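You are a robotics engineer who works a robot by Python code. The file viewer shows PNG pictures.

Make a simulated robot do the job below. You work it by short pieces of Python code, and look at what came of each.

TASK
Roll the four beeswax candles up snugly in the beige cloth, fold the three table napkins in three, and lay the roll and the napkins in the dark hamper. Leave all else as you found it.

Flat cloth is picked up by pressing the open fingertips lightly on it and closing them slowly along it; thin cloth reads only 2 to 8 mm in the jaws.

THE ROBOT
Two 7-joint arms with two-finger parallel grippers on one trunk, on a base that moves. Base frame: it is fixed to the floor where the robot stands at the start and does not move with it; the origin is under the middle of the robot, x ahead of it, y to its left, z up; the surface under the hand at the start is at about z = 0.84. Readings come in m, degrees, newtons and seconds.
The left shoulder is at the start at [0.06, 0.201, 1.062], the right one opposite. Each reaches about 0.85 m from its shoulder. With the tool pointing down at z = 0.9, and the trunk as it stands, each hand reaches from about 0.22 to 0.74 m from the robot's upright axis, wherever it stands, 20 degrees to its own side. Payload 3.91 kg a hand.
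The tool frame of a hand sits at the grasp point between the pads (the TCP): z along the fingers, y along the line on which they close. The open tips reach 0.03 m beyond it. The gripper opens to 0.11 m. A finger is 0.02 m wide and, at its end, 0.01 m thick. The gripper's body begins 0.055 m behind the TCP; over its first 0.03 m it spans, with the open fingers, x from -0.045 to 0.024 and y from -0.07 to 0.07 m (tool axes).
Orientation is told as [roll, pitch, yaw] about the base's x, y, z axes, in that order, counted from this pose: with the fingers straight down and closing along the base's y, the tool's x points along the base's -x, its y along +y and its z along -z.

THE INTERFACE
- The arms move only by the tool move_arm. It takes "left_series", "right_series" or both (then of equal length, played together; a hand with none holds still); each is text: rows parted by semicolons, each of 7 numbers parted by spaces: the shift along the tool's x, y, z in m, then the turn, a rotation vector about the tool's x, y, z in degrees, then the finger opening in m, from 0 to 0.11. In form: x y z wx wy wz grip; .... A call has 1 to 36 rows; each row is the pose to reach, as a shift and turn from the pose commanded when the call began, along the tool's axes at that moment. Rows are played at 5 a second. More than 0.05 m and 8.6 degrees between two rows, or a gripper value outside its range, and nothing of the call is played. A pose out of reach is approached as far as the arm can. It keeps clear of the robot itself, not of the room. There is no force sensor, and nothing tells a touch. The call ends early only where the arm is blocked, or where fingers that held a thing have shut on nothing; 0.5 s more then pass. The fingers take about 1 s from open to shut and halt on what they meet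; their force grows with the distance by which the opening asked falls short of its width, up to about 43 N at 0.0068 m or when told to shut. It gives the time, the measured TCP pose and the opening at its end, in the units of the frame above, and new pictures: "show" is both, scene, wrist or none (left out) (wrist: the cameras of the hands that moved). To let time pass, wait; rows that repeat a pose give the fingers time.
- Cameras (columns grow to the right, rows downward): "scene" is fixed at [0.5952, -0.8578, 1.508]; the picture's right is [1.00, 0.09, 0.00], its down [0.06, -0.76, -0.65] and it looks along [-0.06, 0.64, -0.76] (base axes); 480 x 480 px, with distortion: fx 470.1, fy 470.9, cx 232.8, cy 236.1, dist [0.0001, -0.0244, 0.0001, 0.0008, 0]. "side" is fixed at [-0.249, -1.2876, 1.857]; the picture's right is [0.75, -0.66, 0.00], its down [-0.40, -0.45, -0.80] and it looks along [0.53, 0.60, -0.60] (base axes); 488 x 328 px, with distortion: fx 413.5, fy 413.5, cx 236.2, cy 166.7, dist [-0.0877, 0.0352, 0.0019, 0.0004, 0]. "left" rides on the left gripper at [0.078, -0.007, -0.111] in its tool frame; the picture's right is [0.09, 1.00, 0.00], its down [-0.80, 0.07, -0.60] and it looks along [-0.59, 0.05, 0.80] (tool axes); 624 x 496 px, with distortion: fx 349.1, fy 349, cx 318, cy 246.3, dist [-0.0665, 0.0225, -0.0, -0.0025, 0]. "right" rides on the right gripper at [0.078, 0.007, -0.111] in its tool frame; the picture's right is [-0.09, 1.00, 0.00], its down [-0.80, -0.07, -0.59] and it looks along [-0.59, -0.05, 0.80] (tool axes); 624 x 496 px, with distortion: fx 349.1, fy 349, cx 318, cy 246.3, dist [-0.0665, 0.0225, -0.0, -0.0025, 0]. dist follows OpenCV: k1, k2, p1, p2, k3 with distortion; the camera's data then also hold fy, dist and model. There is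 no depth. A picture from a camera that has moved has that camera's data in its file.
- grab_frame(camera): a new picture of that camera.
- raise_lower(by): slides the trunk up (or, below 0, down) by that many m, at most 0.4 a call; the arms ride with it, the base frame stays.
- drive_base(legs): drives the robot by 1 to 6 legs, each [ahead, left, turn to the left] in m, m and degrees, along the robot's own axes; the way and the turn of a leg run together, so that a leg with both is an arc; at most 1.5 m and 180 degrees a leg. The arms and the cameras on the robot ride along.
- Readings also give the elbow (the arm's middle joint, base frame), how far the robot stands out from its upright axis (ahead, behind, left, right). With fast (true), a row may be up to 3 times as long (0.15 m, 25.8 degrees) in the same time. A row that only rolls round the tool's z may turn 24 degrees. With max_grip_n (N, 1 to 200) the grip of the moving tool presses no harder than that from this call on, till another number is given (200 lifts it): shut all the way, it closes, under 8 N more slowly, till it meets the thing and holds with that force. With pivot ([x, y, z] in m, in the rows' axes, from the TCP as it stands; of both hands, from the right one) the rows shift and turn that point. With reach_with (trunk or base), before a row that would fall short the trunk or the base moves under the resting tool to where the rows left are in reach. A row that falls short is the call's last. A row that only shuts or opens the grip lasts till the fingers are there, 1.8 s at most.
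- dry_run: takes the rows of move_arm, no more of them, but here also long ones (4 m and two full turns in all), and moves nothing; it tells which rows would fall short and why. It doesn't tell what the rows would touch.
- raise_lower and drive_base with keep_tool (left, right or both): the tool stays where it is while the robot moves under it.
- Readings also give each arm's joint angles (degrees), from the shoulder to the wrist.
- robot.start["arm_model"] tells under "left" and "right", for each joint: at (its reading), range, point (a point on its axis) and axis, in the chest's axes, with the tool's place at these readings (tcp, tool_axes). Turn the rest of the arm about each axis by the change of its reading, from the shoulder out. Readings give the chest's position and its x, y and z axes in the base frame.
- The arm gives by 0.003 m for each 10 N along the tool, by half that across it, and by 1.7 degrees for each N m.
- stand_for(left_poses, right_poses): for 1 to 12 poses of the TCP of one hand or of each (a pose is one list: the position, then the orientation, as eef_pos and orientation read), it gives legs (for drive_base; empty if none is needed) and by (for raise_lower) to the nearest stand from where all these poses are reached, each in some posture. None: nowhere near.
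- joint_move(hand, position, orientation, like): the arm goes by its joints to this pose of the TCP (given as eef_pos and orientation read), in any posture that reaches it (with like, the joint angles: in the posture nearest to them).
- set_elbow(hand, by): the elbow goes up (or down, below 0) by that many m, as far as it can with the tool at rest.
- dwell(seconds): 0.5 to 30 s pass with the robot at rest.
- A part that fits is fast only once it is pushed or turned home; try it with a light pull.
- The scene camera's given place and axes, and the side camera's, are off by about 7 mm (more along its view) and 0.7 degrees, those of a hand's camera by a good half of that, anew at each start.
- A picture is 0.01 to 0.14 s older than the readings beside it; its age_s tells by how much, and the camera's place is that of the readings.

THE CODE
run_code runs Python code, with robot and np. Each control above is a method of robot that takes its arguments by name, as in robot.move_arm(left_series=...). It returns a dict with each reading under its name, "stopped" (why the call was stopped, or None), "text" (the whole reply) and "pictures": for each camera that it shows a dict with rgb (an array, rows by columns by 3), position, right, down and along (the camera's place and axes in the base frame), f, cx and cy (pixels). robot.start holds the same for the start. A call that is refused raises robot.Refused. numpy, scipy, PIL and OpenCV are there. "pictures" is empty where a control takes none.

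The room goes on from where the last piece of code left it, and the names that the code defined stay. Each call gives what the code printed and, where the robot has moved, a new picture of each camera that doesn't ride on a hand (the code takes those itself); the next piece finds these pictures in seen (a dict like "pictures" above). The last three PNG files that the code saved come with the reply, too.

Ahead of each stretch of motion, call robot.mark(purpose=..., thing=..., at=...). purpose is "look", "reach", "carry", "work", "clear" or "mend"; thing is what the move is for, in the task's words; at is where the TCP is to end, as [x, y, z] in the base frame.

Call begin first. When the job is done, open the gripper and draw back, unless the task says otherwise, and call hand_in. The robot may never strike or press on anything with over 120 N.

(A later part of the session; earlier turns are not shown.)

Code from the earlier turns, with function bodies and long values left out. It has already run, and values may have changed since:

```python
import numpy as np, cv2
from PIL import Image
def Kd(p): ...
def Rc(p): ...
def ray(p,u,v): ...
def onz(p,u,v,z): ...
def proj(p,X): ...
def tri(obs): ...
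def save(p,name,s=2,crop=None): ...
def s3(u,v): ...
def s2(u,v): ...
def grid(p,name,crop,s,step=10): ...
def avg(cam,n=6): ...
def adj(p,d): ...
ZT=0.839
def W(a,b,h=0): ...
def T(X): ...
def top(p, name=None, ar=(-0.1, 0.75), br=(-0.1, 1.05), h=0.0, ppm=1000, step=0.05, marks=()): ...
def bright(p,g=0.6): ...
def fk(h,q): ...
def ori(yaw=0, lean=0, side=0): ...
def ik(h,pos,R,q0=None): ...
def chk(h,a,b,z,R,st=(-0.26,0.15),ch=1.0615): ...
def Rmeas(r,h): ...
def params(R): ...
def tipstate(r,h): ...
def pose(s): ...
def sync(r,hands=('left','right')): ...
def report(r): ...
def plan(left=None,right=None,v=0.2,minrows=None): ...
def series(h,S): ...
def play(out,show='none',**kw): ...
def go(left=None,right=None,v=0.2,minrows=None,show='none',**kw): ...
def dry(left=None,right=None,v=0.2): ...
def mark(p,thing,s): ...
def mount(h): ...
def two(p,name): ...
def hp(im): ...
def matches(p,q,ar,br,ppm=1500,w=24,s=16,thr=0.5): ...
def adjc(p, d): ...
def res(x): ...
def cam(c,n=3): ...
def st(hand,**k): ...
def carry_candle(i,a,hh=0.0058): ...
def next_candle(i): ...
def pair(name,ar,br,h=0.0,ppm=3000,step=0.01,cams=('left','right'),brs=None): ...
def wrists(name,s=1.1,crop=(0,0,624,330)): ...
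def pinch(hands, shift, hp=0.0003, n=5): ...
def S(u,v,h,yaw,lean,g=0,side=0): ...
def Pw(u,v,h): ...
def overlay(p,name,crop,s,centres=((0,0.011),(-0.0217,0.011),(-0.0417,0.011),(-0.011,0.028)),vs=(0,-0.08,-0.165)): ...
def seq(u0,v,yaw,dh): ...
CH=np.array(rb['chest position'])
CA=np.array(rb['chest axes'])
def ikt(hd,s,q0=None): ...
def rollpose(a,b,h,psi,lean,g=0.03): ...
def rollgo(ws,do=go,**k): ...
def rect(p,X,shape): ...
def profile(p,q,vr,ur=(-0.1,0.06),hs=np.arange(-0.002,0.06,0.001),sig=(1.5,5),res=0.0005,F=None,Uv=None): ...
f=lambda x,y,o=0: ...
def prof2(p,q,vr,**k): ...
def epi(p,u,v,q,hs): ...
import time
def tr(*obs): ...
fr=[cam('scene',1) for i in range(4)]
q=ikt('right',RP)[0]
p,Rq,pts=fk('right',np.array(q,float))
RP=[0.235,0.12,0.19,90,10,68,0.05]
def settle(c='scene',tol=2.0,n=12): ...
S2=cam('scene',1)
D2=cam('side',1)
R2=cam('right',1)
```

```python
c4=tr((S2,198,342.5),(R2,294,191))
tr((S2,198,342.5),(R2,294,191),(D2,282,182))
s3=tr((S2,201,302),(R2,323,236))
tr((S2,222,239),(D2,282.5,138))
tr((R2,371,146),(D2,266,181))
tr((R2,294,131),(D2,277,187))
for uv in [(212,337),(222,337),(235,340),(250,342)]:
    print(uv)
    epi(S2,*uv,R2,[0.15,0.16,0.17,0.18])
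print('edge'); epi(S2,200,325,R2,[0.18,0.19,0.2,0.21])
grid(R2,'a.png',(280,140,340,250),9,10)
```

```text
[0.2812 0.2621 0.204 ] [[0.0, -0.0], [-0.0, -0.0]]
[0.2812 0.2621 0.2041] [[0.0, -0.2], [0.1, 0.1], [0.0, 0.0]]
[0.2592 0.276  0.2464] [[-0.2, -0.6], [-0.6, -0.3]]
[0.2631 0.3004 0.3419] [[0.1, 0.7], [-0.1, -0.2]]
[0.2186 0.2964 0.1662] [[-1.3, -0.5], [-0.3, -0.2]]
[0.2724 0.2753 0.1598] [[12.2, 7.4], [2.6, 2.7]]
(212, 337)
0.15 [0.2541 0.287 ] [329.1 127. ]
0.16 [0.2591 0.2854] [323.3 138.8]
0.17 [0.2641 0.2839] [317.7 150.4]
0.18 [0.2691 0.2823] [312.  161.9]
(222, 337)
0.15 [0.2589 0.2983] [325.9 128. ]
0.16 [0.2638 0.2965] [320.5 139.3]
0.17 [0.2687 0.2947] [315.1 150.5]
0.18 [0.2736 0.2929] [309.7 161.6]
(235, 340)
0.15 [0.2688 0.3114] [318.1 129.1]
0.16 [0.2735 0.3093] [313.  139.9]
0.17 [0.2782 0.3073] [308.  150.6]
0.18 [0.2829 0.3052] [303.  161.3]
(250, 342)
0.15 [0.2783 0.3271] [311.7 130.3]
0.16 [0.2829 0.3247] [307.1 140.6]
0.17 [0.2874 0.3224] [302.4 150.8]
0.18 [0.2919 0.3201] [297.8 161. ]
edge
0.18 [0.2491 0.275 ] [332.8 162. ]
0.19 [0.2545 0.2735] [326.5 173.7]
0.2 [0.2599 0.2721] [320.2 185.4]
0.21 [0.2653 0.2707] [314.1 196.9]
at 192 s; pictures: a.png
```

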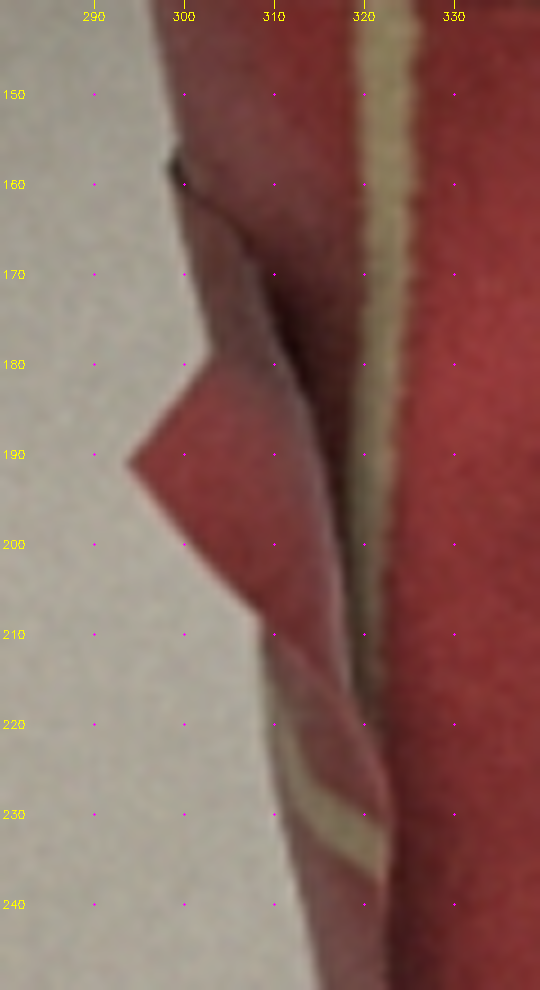

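```python
G=[0.276,0.289,0.203,90,10,70,0.04]
mark('reach','second corner of the red table napkin',G)
r=go(right=[[0.268,0.235,0.218,90,10,70,0.042],G],v=[0.15,0.08])
wr=cam('right',1); sa=cam('scene',1)
Image.fromarray(np.hstack([wr['rgb'][40:320,180:460],bright(sa,0.7)['rgb'][180:460,80:360]])).resize((1400,700),Image.BICUBIC).save('a.png')
```

```text
left tip [0.239  0.3114 0.4403] ang [ 69.9  25.  -15.1] g 0.0016 err mm [-1.   1.4  0.3] q [-10, 12, 16, 65, -17, 82, 92]
right tip [0.2732 0.2892 0.2034] ang [89.9 10.1 69.7] g 0.0393 err mm [-2.8  0.2  0.4] q [14, 54, 47, 92, 25, 21, -96]
t 193.8 stopped None
at 194 s; pictures: scene, side, a.png
```

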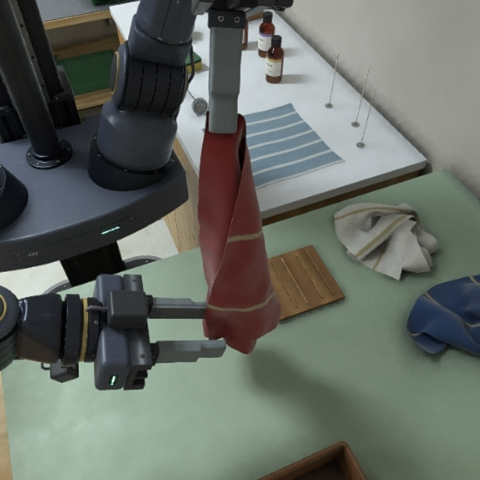

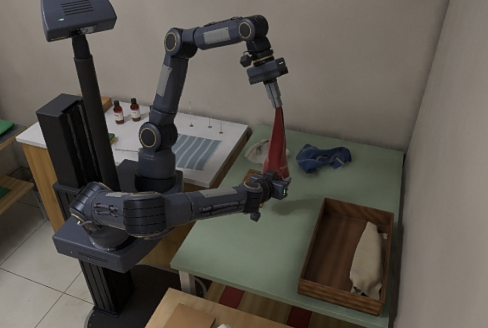

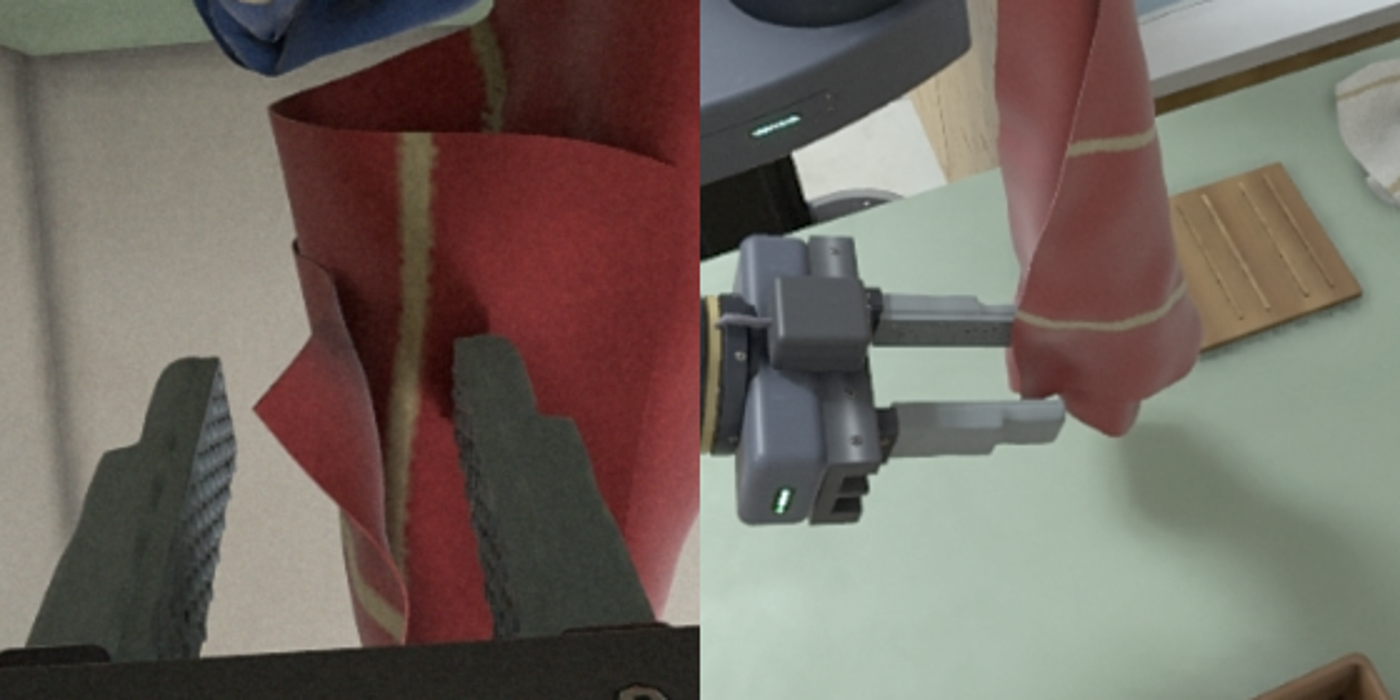

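```python
r=go(right=[st('right',g=0.0)],minrows=1)
print('grip',tipstate(r,'right')[6])
wr=cam('right',1)
Image.fromarray(wr['rgb'][40:320,180:460]).resize((840,840),Image.BICUBIC).save('a.png')
```

```text
left tip [0.2391 0.3115 0.4403] ang [ 69.9  25.  -15.1] g 0.0016 err mm [-0.9  1.5  0.3] q [-10, 12, 16, 65, -17, 82, 92]
right tip [0.2734 0.2889 0.2036] ang [90.  10.2 70.2] g 0.0016 err mm [-2.6 -0.1  0.6] q [15, 54, 47, 92, 25, 21, -96]
t 195.2 stopped None
grip 0.0016
at 196 s; pictures: scene, side, a.png
```

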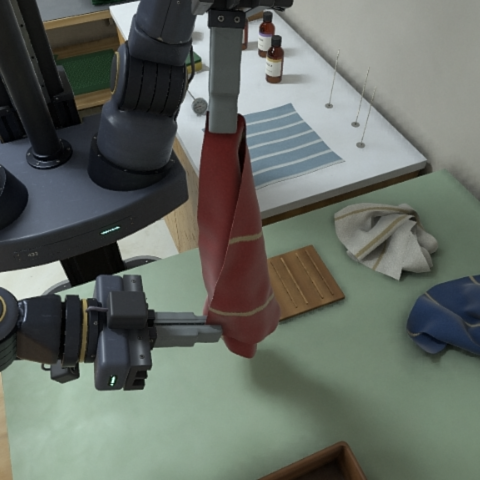

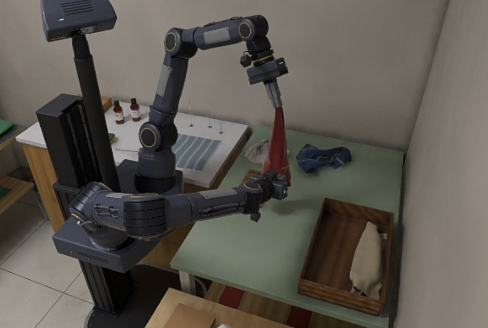

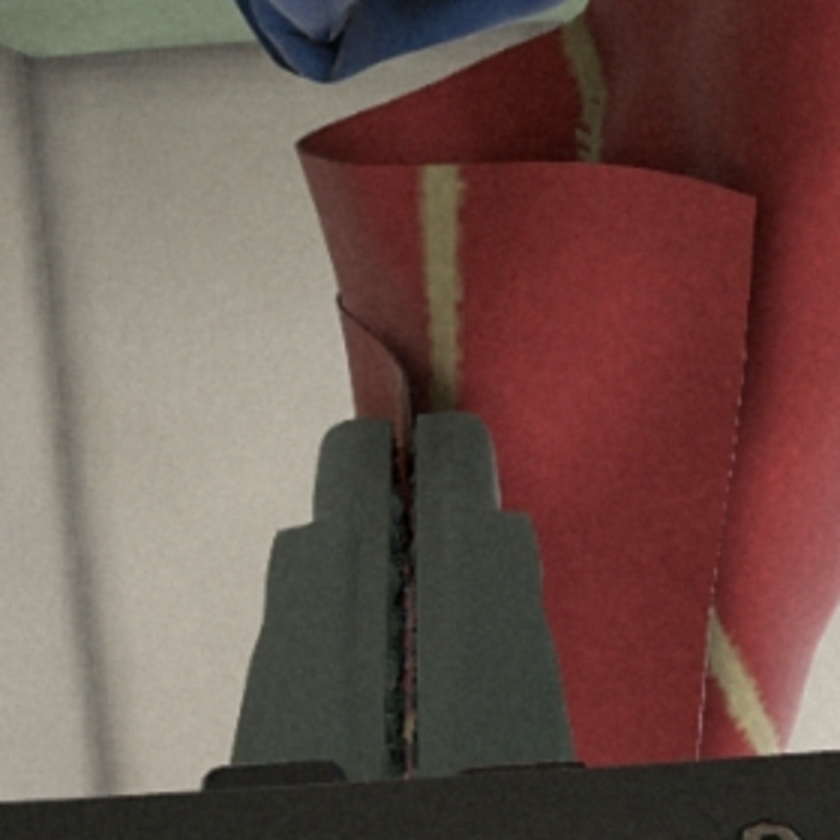

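```python
Lw=[[0.255,0.33,0.415,22,25,-11,0],[0.285,0.33,0.37,-42,22,-5,0],[0.32,0.305,0.335,-90,20,0,0]]
Rw=[[0.28,0.215,0.225,90,13,56,0],[0.30,0.125,0.28,90,17,30,0],[0.322,0.045,0.334,90,20,0,0]]
o=plan(Lw,Rw); print(np.round(np.linalg.norm(o['left'][:,:3]-o['right'][:,:3],axis=1),3))
dry(Lw,Rw)
mark('work','red table napkin',Lw[-1])
r=go(Lw,Rw)
settle()
S2=cam('scene',1); D2=cam('side',1)
Image.fromarray(bright(S2,0.7)['rgb']).resize((960,960),Image.BICUBIC).save('b.png')
grid(bright(D2,0.7),'c.png',(200,100,360,290),5,10)
wrists('a.png')
```

```text
[0.238 0.235 0.232 0.229 0.227 0.225 0.224 0.222 0.22  0.218 0.217 0.216
 0.216 0.216 0.218 0.221 0.225 0.23  0.235 0.24  0.246 0.252 0.256 0.26 ]
24 rows: every row is in reach
left tip [0.3193 0.3061 0.3357] ang [-90.1  20.   -0.1] g 0.0016 err mm [-0.7  1.1  0.7] q [-2, 32, 34, 61, -44, 84, -63]
right tip [0.3201 0.0454 0.3353] ang [89.8 20.2 -0.2] g 0.0016 err mm [-1.9  0.4  1.3] q [-21, 30, 6, 62, -30, 79, -63]
t 200.9 stopped None
settled 1 0
at 201 s; pictures: scene, side, b.png, c.png, a.png
```

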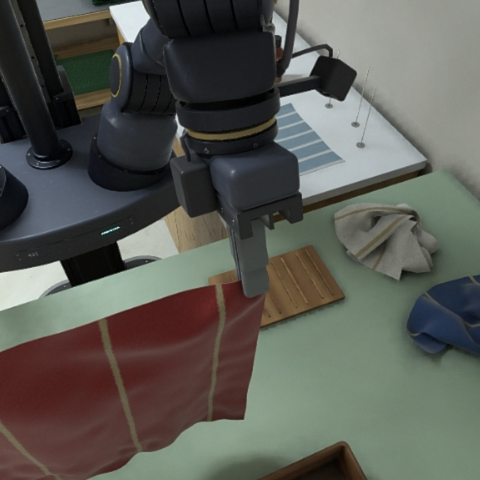

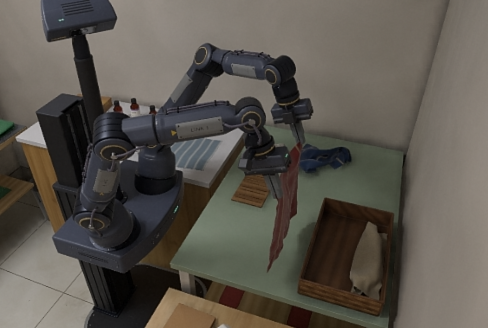

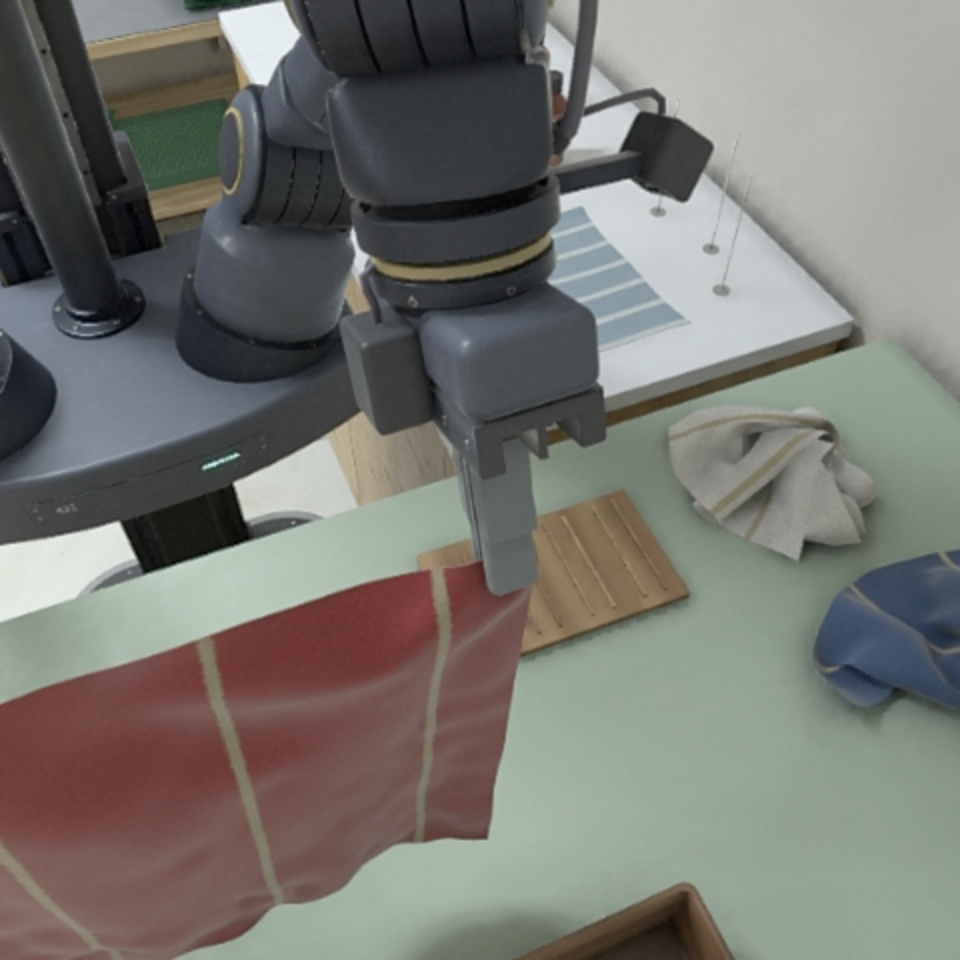

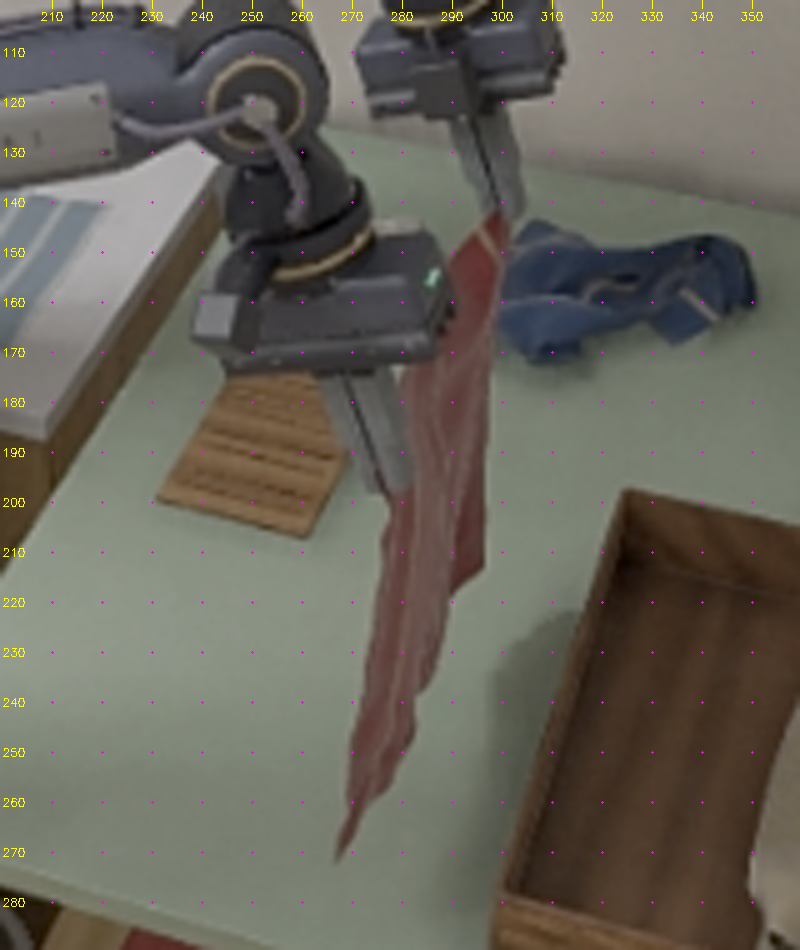

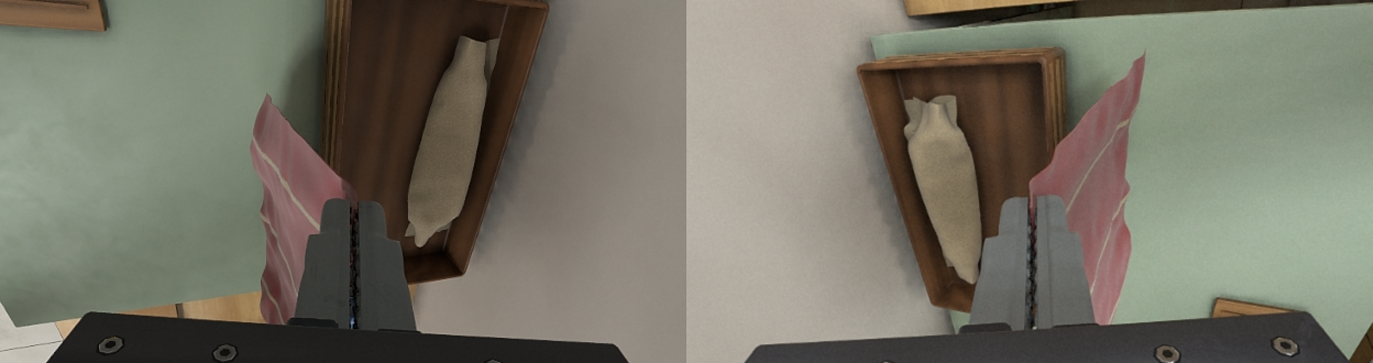

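```python
N2=cam('left',1); R2=cam('right',1)
grid(N2,'a.png',(200,60,360,220),6,10); grid(R2,'b.png',(290,30,450,200),6,10)
tr((S2,244,419.5),(D2,296.5,213))
def ona(p,u,v,a):
    r=ray(p,u,v); o=np.array(p['position']); t0=T(o); t1=T(o+r); k=(a-t0[0])/(t1[0]-t0[0]); return t0+(t1-t0)*k
for uv in [(218.5,285),(102,320),(0,353),(210,421),(140,452),(264,296)]: print(uv,np.round(ona(S2,*uv,0.313),4))
```

```text
[0.3321 0.2971 0.0564] [[-0.0, -0.1], [0.0, 0.0]]
(218.5, 285) [0.313  0.2772 0.3509]
(102, 320) [0.313  0.1828 0.3589]
(0, 353) [0.313  0.1099 0.3621]
(210, 421) [0.313  0.2572 0.0442]
(140, 452) [0.313  0.1618 0.0398]
(264, 296) [0.313  0.3207 0.3075]
at 201 s; pictures: a.png, b.png
```

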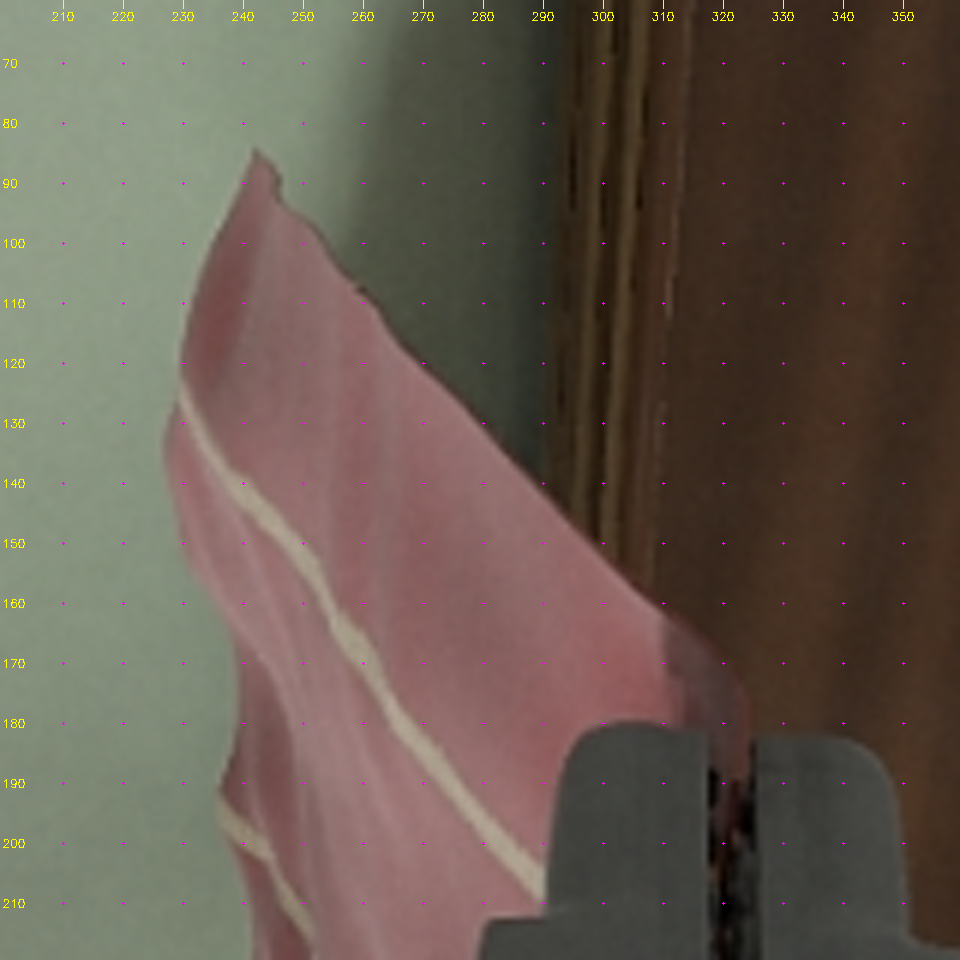

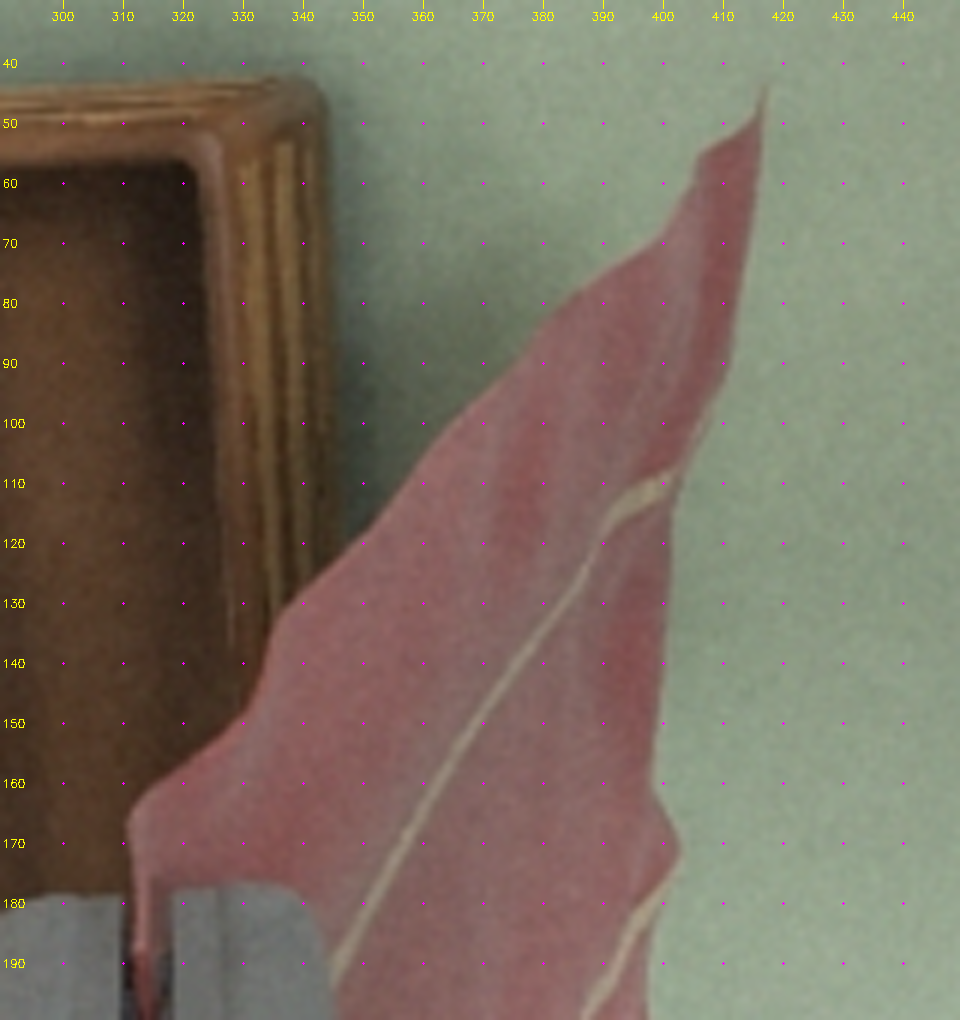

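```python
tr((S2,244,419.5),(D2,296.5,213),(N2,242,84))
tr((D2,266.7,272),(R2,417.5,43))
tr((S2,210,421),(N2,229.5,124))
tr((S2,140,452),(N2,236,194),(R2,400,178))
tr((S2,218.5,285),(D2,296,145))
grid(bright(S2,0.7),'a.png',(0,260,290,480),4,10)
```

```text
[0.3323 0.2965 0.0571] [[-0.3, -0.0], [0.1, -0.0], [-0.0, -0.3]]
[0.3103 0.0195 0.0616] [[0.1, -0.0], [0.2, -0.1]]
[0.317  0.2548 0.0597] [[-1.0, -0.5], [0.8, -1.0]]
[0.3201 0.1653 0.0646] [[1.2, -1.3], [1.6, 0.5], [1.1, -1.0]]
[0.3093 0.2787 0.3417] [[0.2, 2.1], [-0.4, -0.5]]
at 201 s; pictures: a.png
```

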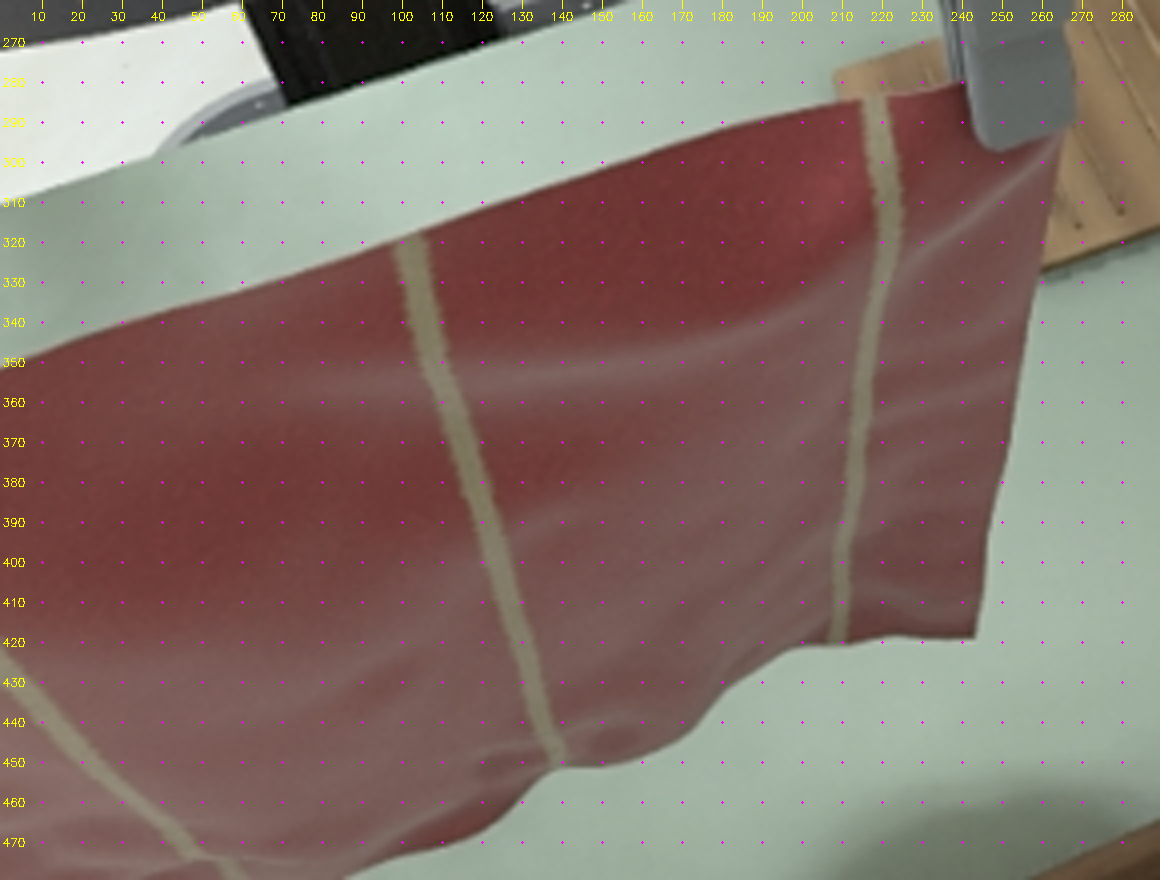

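```python
def two(rows,bl,br,dl=(0,0),dr=(0,0),g=0.0):
    # rows: a,h,lean[,g]
    Lw=[[r[0]+dl[0],bl,r[1]+dl[1],-90,r[2],0,r[3] if len(r)>3 else g] for r in rows]
    Rw=[[r[0]+0.001+dr[0],br,r[1]-0.001+dr[1],90,r[2],0,r[3] if len(r)>3 else g] for r in rows]
    return Lw,Rw
rows=[(0.368,0.305,22),(0.345,0.268,22),(0.27,0.221,20),(0.203,0.169,17),(0.15,0.119,13),(0.108,0.068,8)]
Lw,Rw=two(rows,0.309,0.047,dl=(-0.001,0.002),dr=(0.001,-0.001))
dry(Lw,Rw)
mark('work','red table napkin',Lw[-1])
r=go(Lw,Rw,v=[0.09,0.09,0.14,0.14,0.14,0.12])
settle()
S2=cam('scene',2); N2=cam('left',2); R2=cam('right',2)
top(bright(S2,0.7),'a.png',ar=(0.03,0.42),br=(-0.03,0.38),h=0.002,ppm=2200,step=0.05)
Image.fromarray(np.hstack([N2['rgb'],R2['rgb']])).save('b.png')
```

```text
11 rows: every row is in reach
left tip [0.1063 0.3102 0.0698] ang [-90.    8.1  -0.2] g 0.0016 err mm [-0.7  1.2 -0.2] q [10, 22, 28, 126, -49, 43, -37]
right tip [0.1091 0.0477 0.0668] ang [90.   8.3  0.1] g 0.0016 err mm [-0.9  0.7  0.8] q [-21, 24, 1, 125, -39, 37, -35]
t 205.7 stopped None
settled 0 0
at 206 s; pictures: scene, side, a.png, b.png
```

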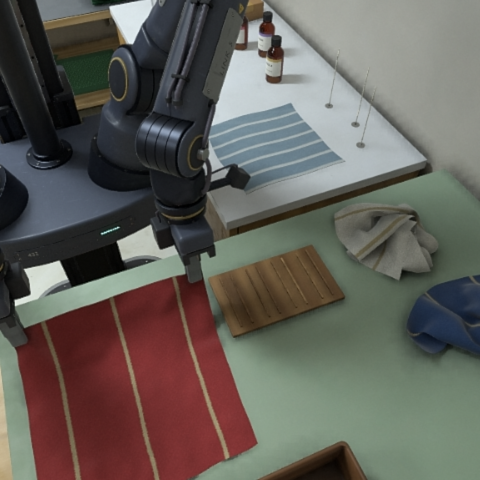

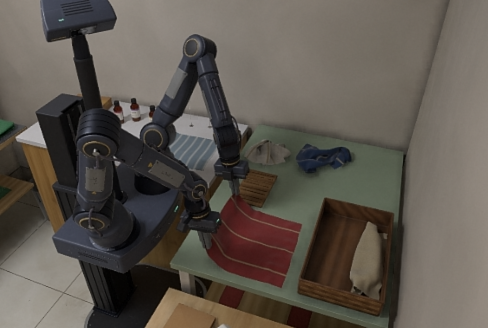

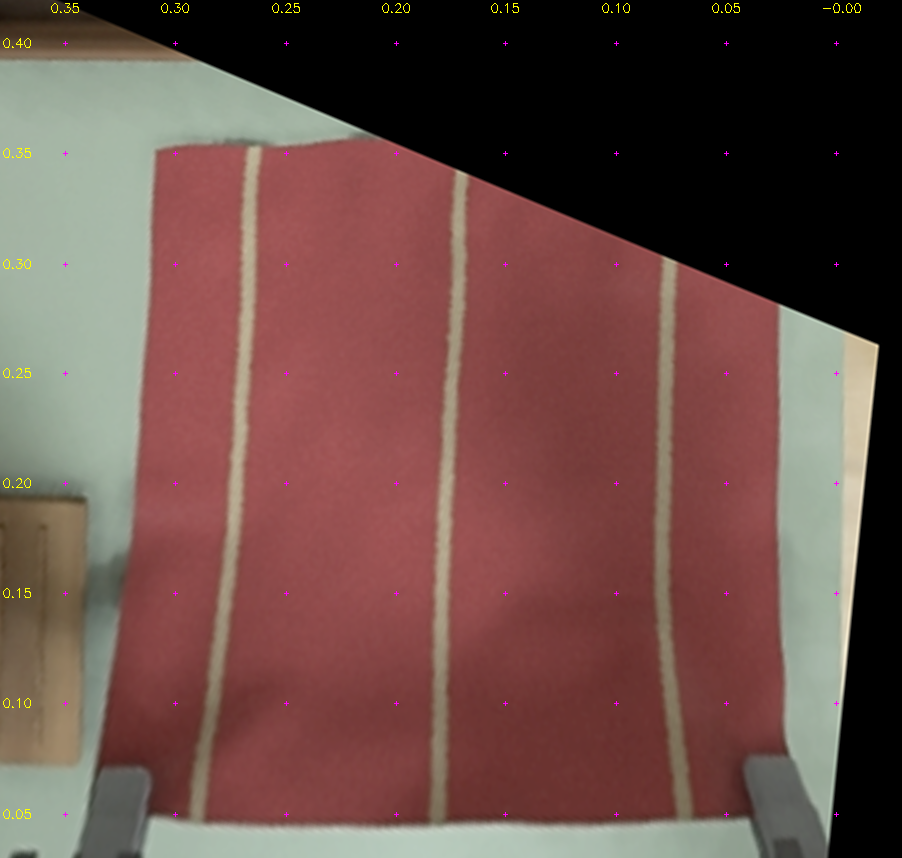

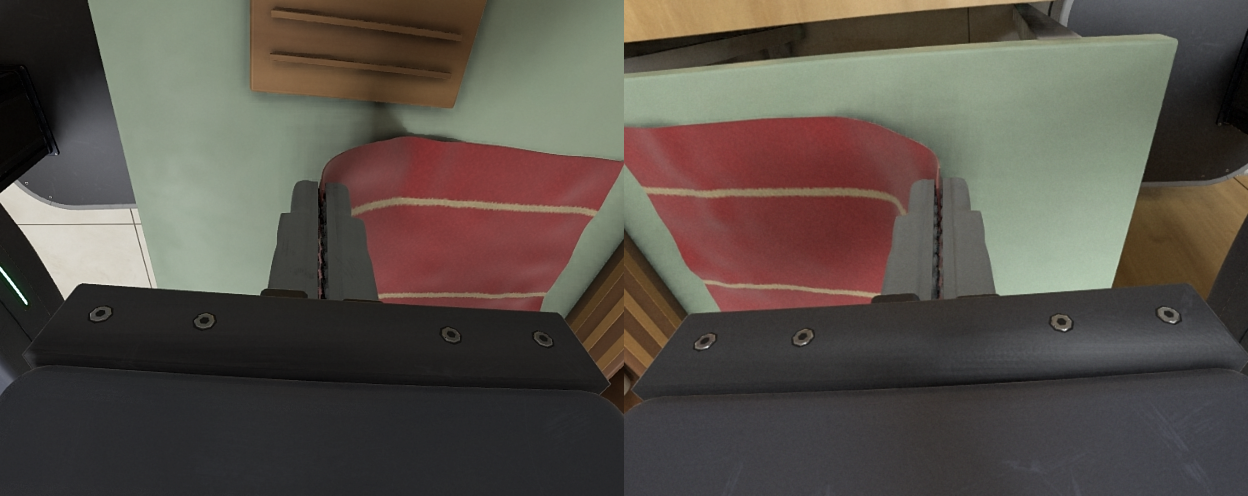

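```python
pair('a.png',(0.12,0.39),None,h=0.002,brs=[(0.17,0.35),(-0.01,0.17)],step=0.02,ppm=3000)
```

```text
at 206 s; pictures: a.png
```

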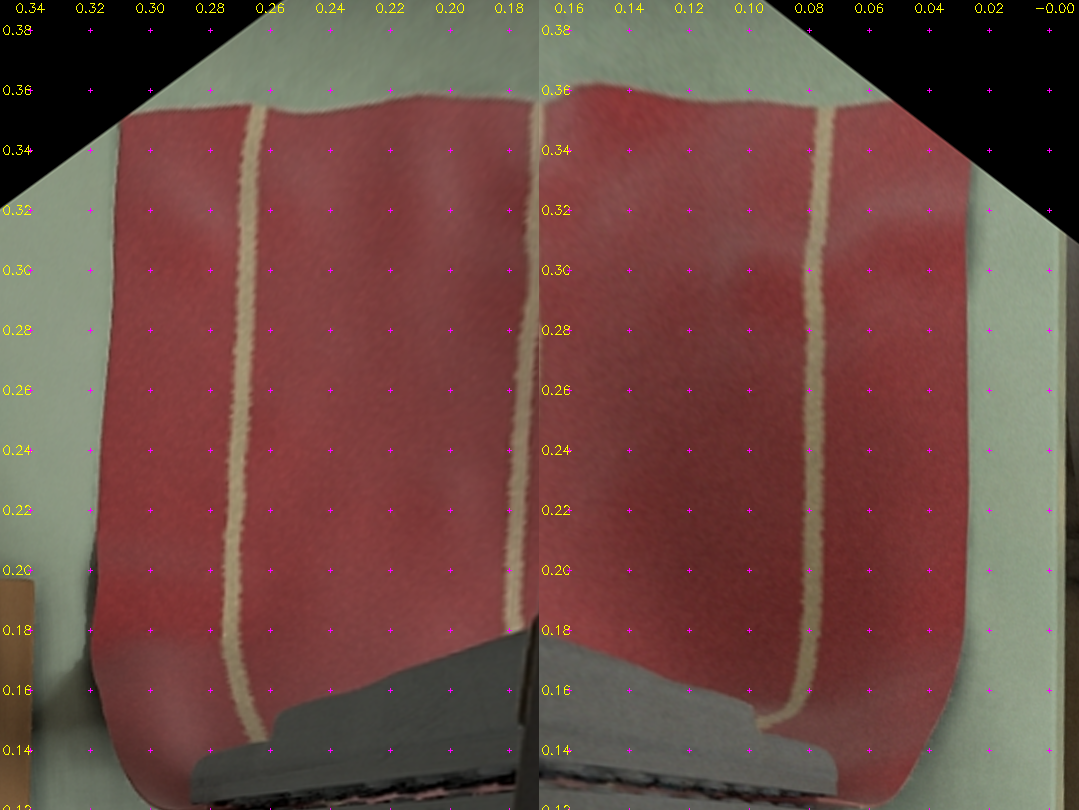

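```python
rows=[(0.148,0.072,-5),(0.195,0.053,-20),(0.232,0.019,-32)]
Lw,Rw=two(rows,0.307,0.045,dl=(-0.001,0.0),dr=(0.002,0.0))
mark('work','red table napkin',Lw[-1])
r=go(Lw,Rw,v=0.1)
N2=cam('left',1); R2=cam('right',1); S2=cam('scene',1)
pair('a.png',(0.12,0.39),None,h=0.002,brs=[(0.17,0.35),(-0.01,0.17)],step=0.02,ppm=3000)
Image.fromarray(np.hstack([N2['rgb'][:320],R2['rgb'][:320]])).save('b.png')
```

```text
left tip [0.23   0.3077 0.0191] ang [-89.9 -31.9  -0.2] g 0.0016 err mm [-1.   0.7  0.1] q [6, 66, 25, 60, -34, 96, -65]
right tip [0.2337 0.0451 0.0184] ang [ 90.1 -31.9  -0.1] g 0.0016 err mm [-1.3  0.1  0.4] q [-5, 65, 6, 60, -17, 91, -68]
t 208.0 stopped None
at 208 s; pictures: scene, side, a.png, b.png
```

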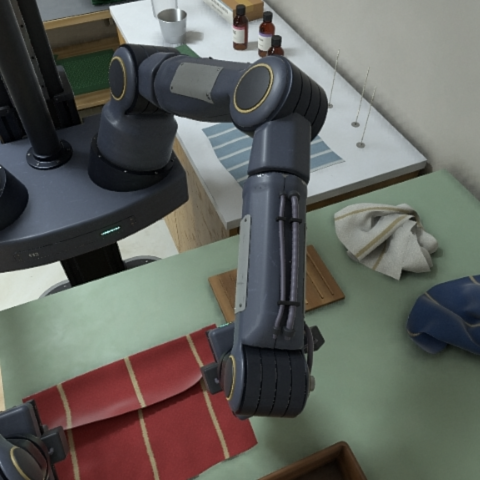

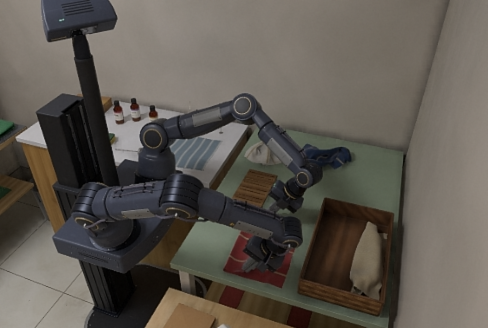

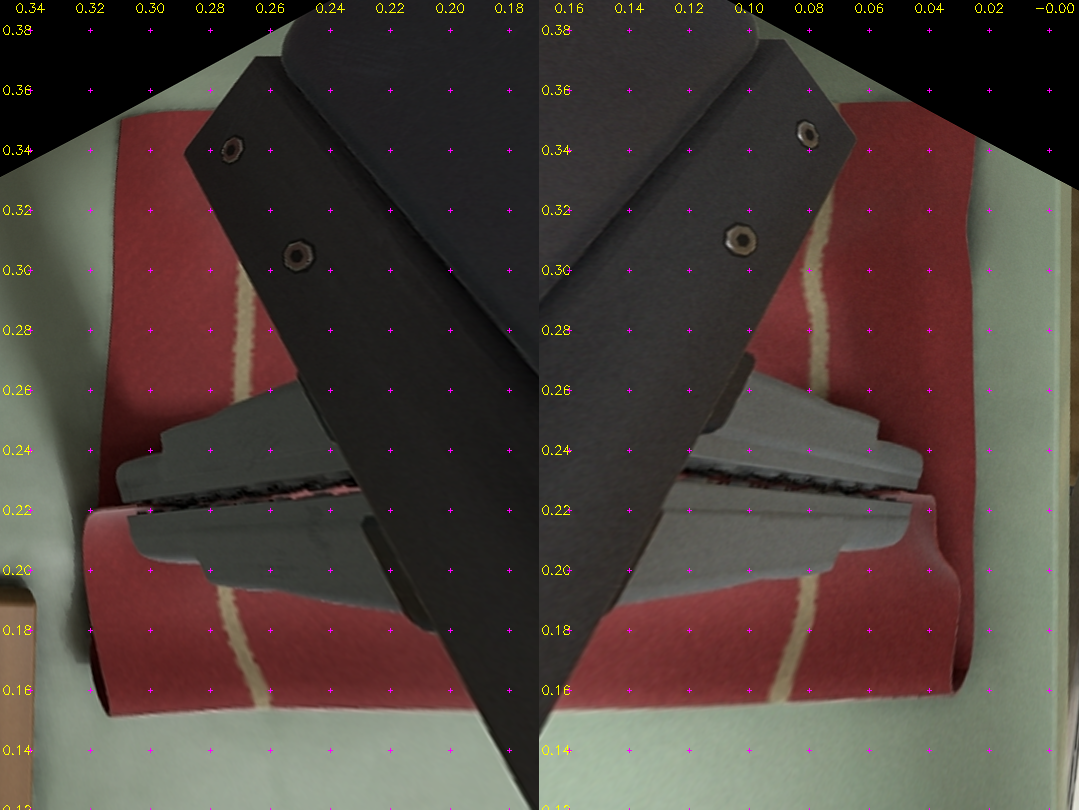

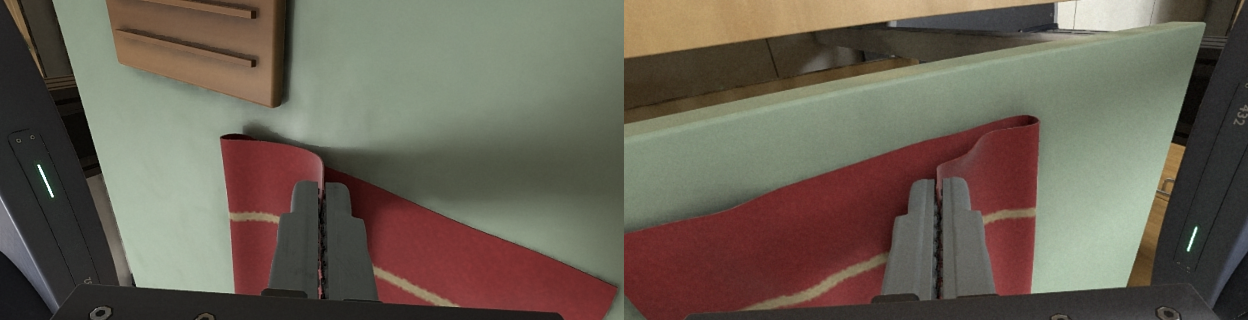

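```python
mark('clear','red table napkin',st('left',h=0.03))
r=go([st('left',g=0.014)],[st('right',g=0.014)],minrows=1)
Lw=[[0.25,0.305,0.045,-90,-26,0,0.03],[0.305,0.30,0.055,-90,-7,0,0.043],[0.331,0.298,0.035,-90,0,0,0.043]]
Rw=[[0.254,0.044,0.044,90,-26,0,0.03],[0.31,0.04,0.054,90,-7,0,0.043],[0.337,0.039,0.034,90,0,0,0.043]]
mark('reach','far edge of the red table napkin',[0.331,0.298,0.0,-90,0,0,0])
r=go(Lw,Rw,v=0.13)
S2=cam('scene',1)
pair('a.png',(0.13,0.39),None,h=0.002,brs=[(0.17,0.35),(-0.01,0.17)],step=0.02,ppm=3000)
top(bright(S2,0.7),'b.png',ar=(0.1,0.42),br=(-0.03,0.38),h=0.002,ppm=2200,step=0.05)
```

```text
left tip [0.2304 0.3081 0.0188] ang [-89.9 -31.9  -0.2] g 0.0136 err mm [-0.6  1.1 -0.2] q [6, 66, 25, 60, -34, 96, -65]
right tip [0.2337 0.0454 0.0188] ang [ 90.1 -31.9  -0.1] g 0.0138 err mm [-1.3  0.4  0.8] q [-5, 65, 6, 60, -17, 91, -68]
t 208.8 stopped None
left tip [0.3304 0.2992 0.0351] ang [-89.9   0.2  -0.1] g 0.0426 err mm [-0.6  1.2  0.1] q [4, 58, 24, 67, -44, 68, -61]
right tip [0.3356 0.0396 0.0347] ang [90.  -0.  -0.2] g 0.0426 err mm [-1.4  0.6  0.7] q [-7, 56, 4, 67, -26, 63, -66]
t 211.0 stopped None
at 211 s; pictures: scene, side, a.png, b.png
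```

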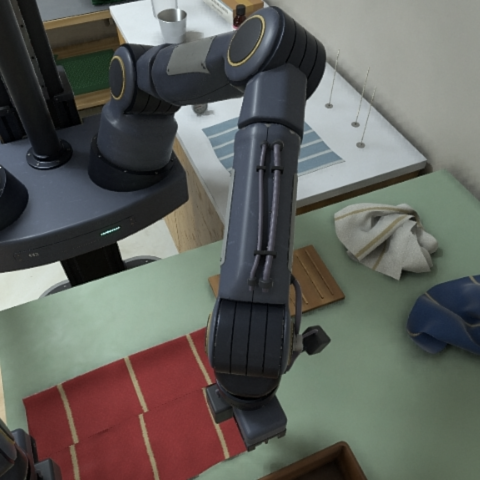

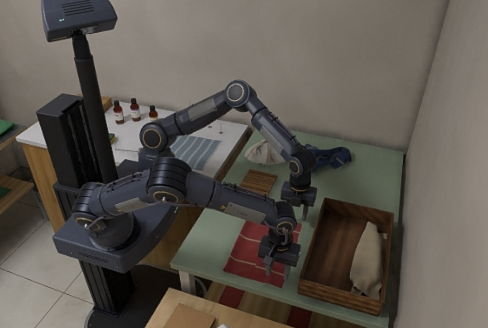

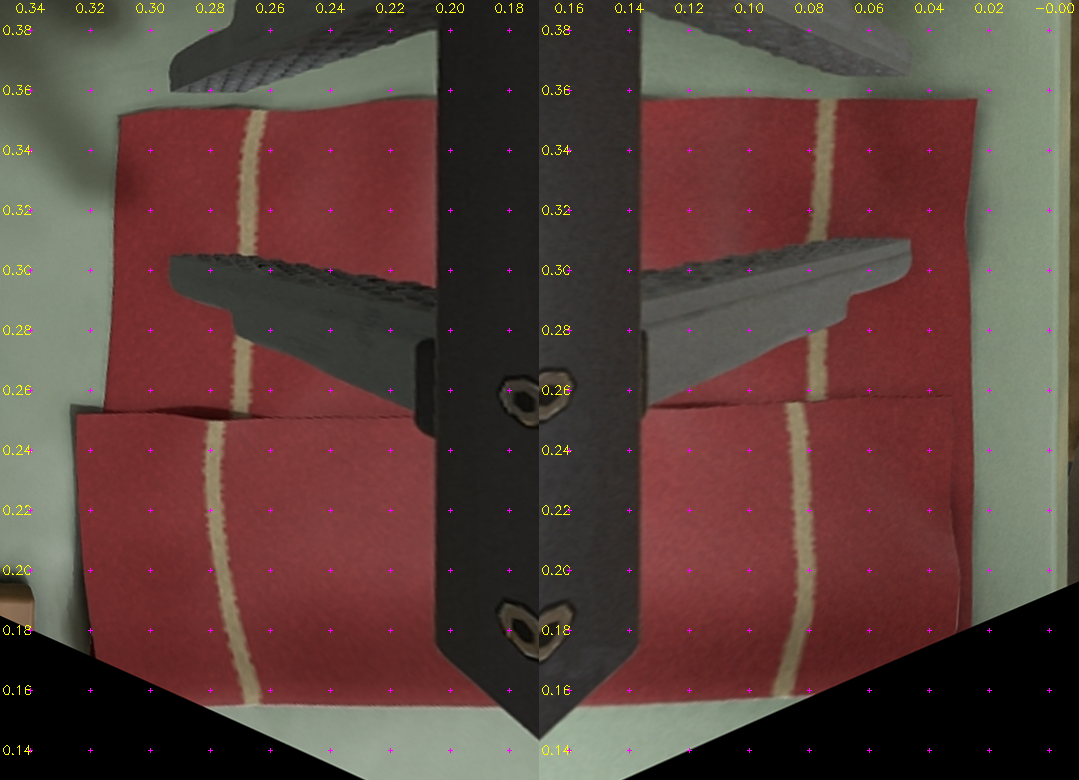

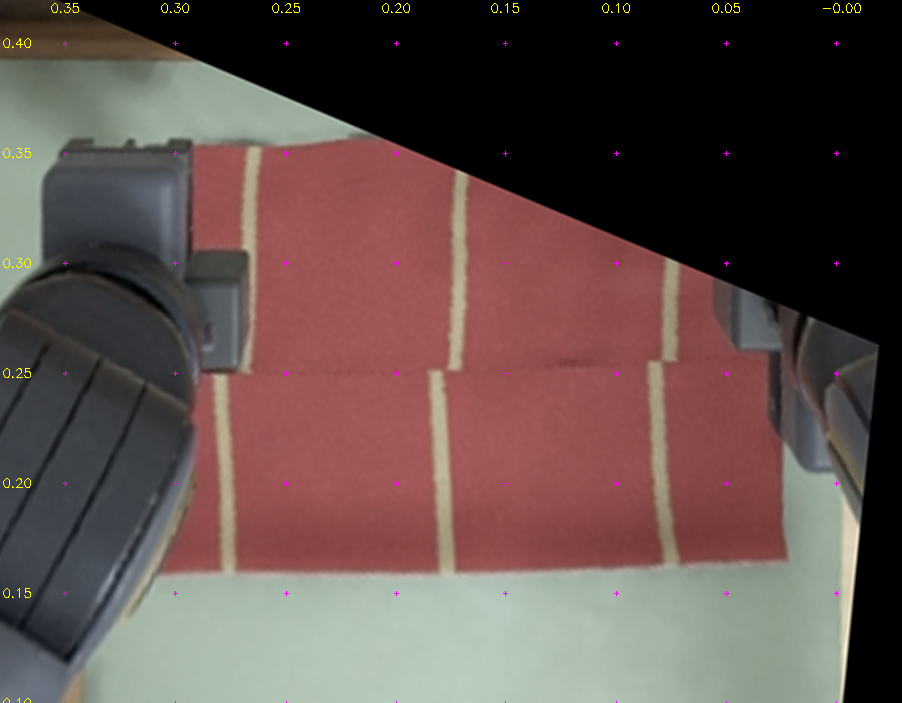

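```python
Lw=[[0.334,0.297,-0.001,-90,0,0,0.043]]; Rw=[[0.3395,0.038,-0.0015,90,0,0,0.043]]
r=go(Lw,Rw,v=0.06)
mark('work','far edge of the red table napkin',[0.3135,0.297,-0.001,-90,0,0,0])
r=pinch(['left','right'],(-0.0205,0),hp=None,n=8)
wrists('a.png')
```

```text
left tip [0.3332 0.2979 0.0022] ang [-89.9   0.2  -0.1] g 0.0426 err mm [-0.8  0.9  3.2] q [5, 61, 23, 67, -45, 65, -60]
right tip [0.3375 0.0378 0.0018] ang [90.  -0.1 -0.2] g 0.0426 err mm [-2.  -0.2  3.3] q [-6, 59, 3, 67, -27, 60, -66]
t 212.1 stopped None
left tip [0.314  0.2981 0.0022] ang [-89.9   0.1  -0.2] g 0.0041 err mm [0.5 1.1 3.2] q [6, 59, 24, 72, -46, 63, -58]
right tip [0.3181 0.0378 0.0019] ang [89.9  0.1 -0. ] g 0.0039 err mm [-0.9 -0.2  3.4] q [-7, 56, 3, 73, -27, 57, -64]
t 214.2 stopped None
at 214 s; pictures: scene, side, a.png
```

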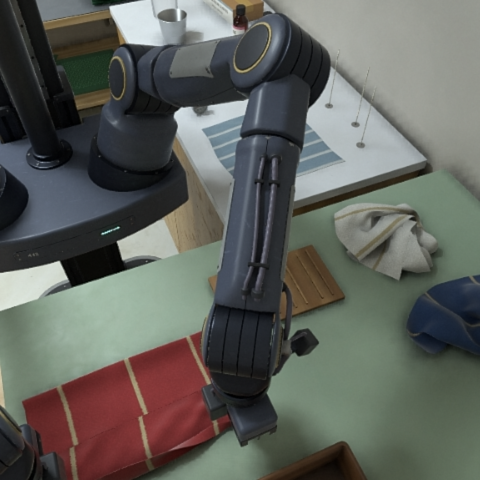

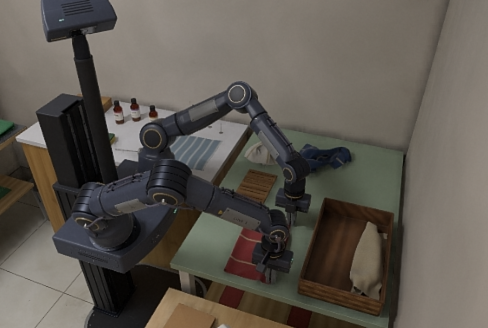

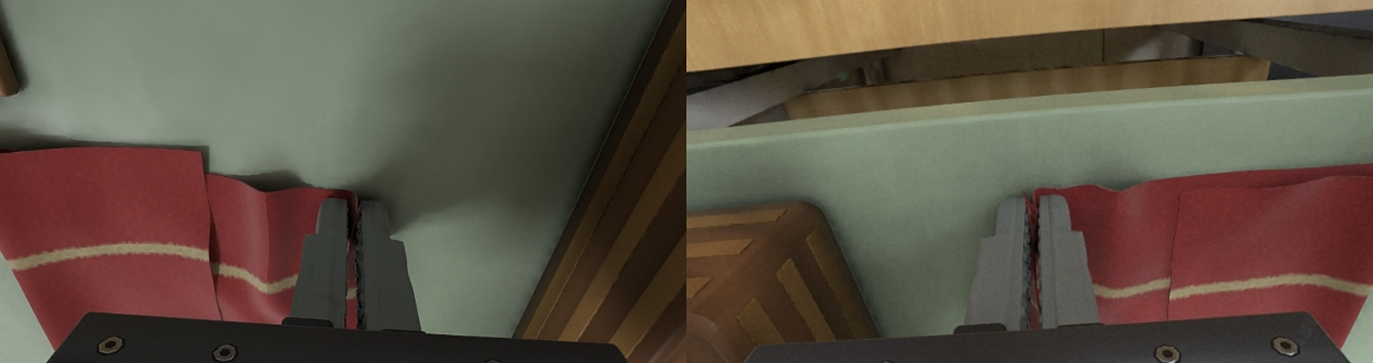

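```python
rows=[(0.305,0.024,0),(0.268,0.05,7),(0.228,0.04,15),(0.206,0.018,20)]
Lw,Rw=two(rows,0.301,0.040,dl=(-0.001,0.0),dr=(0.003,0.0))
Lw[0][1]=0.298; Rw[0][1]=0.038
mark('work','red table napkin',Lw[-1])
r=go(Lw,Rw,v=0.07)
S2=cam('scene',1)
pair('a.png',(0.12,0.30),None,h=0.004,brs=[(0.2,0.35),(-0.01,0.14)],step=0.02,ppm=3600)
top(bright(S2,0.7),'b.png',ar=(0.1,0.42),br=(-0.03,0.38),h=0.004,ppm=2200,step=0.05)
wrists('c.png')
```

```text
left tip [0.2043 0.3015 0.0179] ang [-89.9  19.9  -0.1] g 0.0018 err mm [-0.7  0.5 -0.1] q [0, 36, 13, 118, -76, 30, -17]
right tip [0.208  0.0396 0.0183] ang [89.9 19.9 -0.1] g 0.0018 err mm [-2.  -0.4  1.3] q [-30, 39, -20, 117, -49, 16, -29]
t 217.0 stopped None
at 217 s; pictures: scene, side, a.png, b.png, c.png
```

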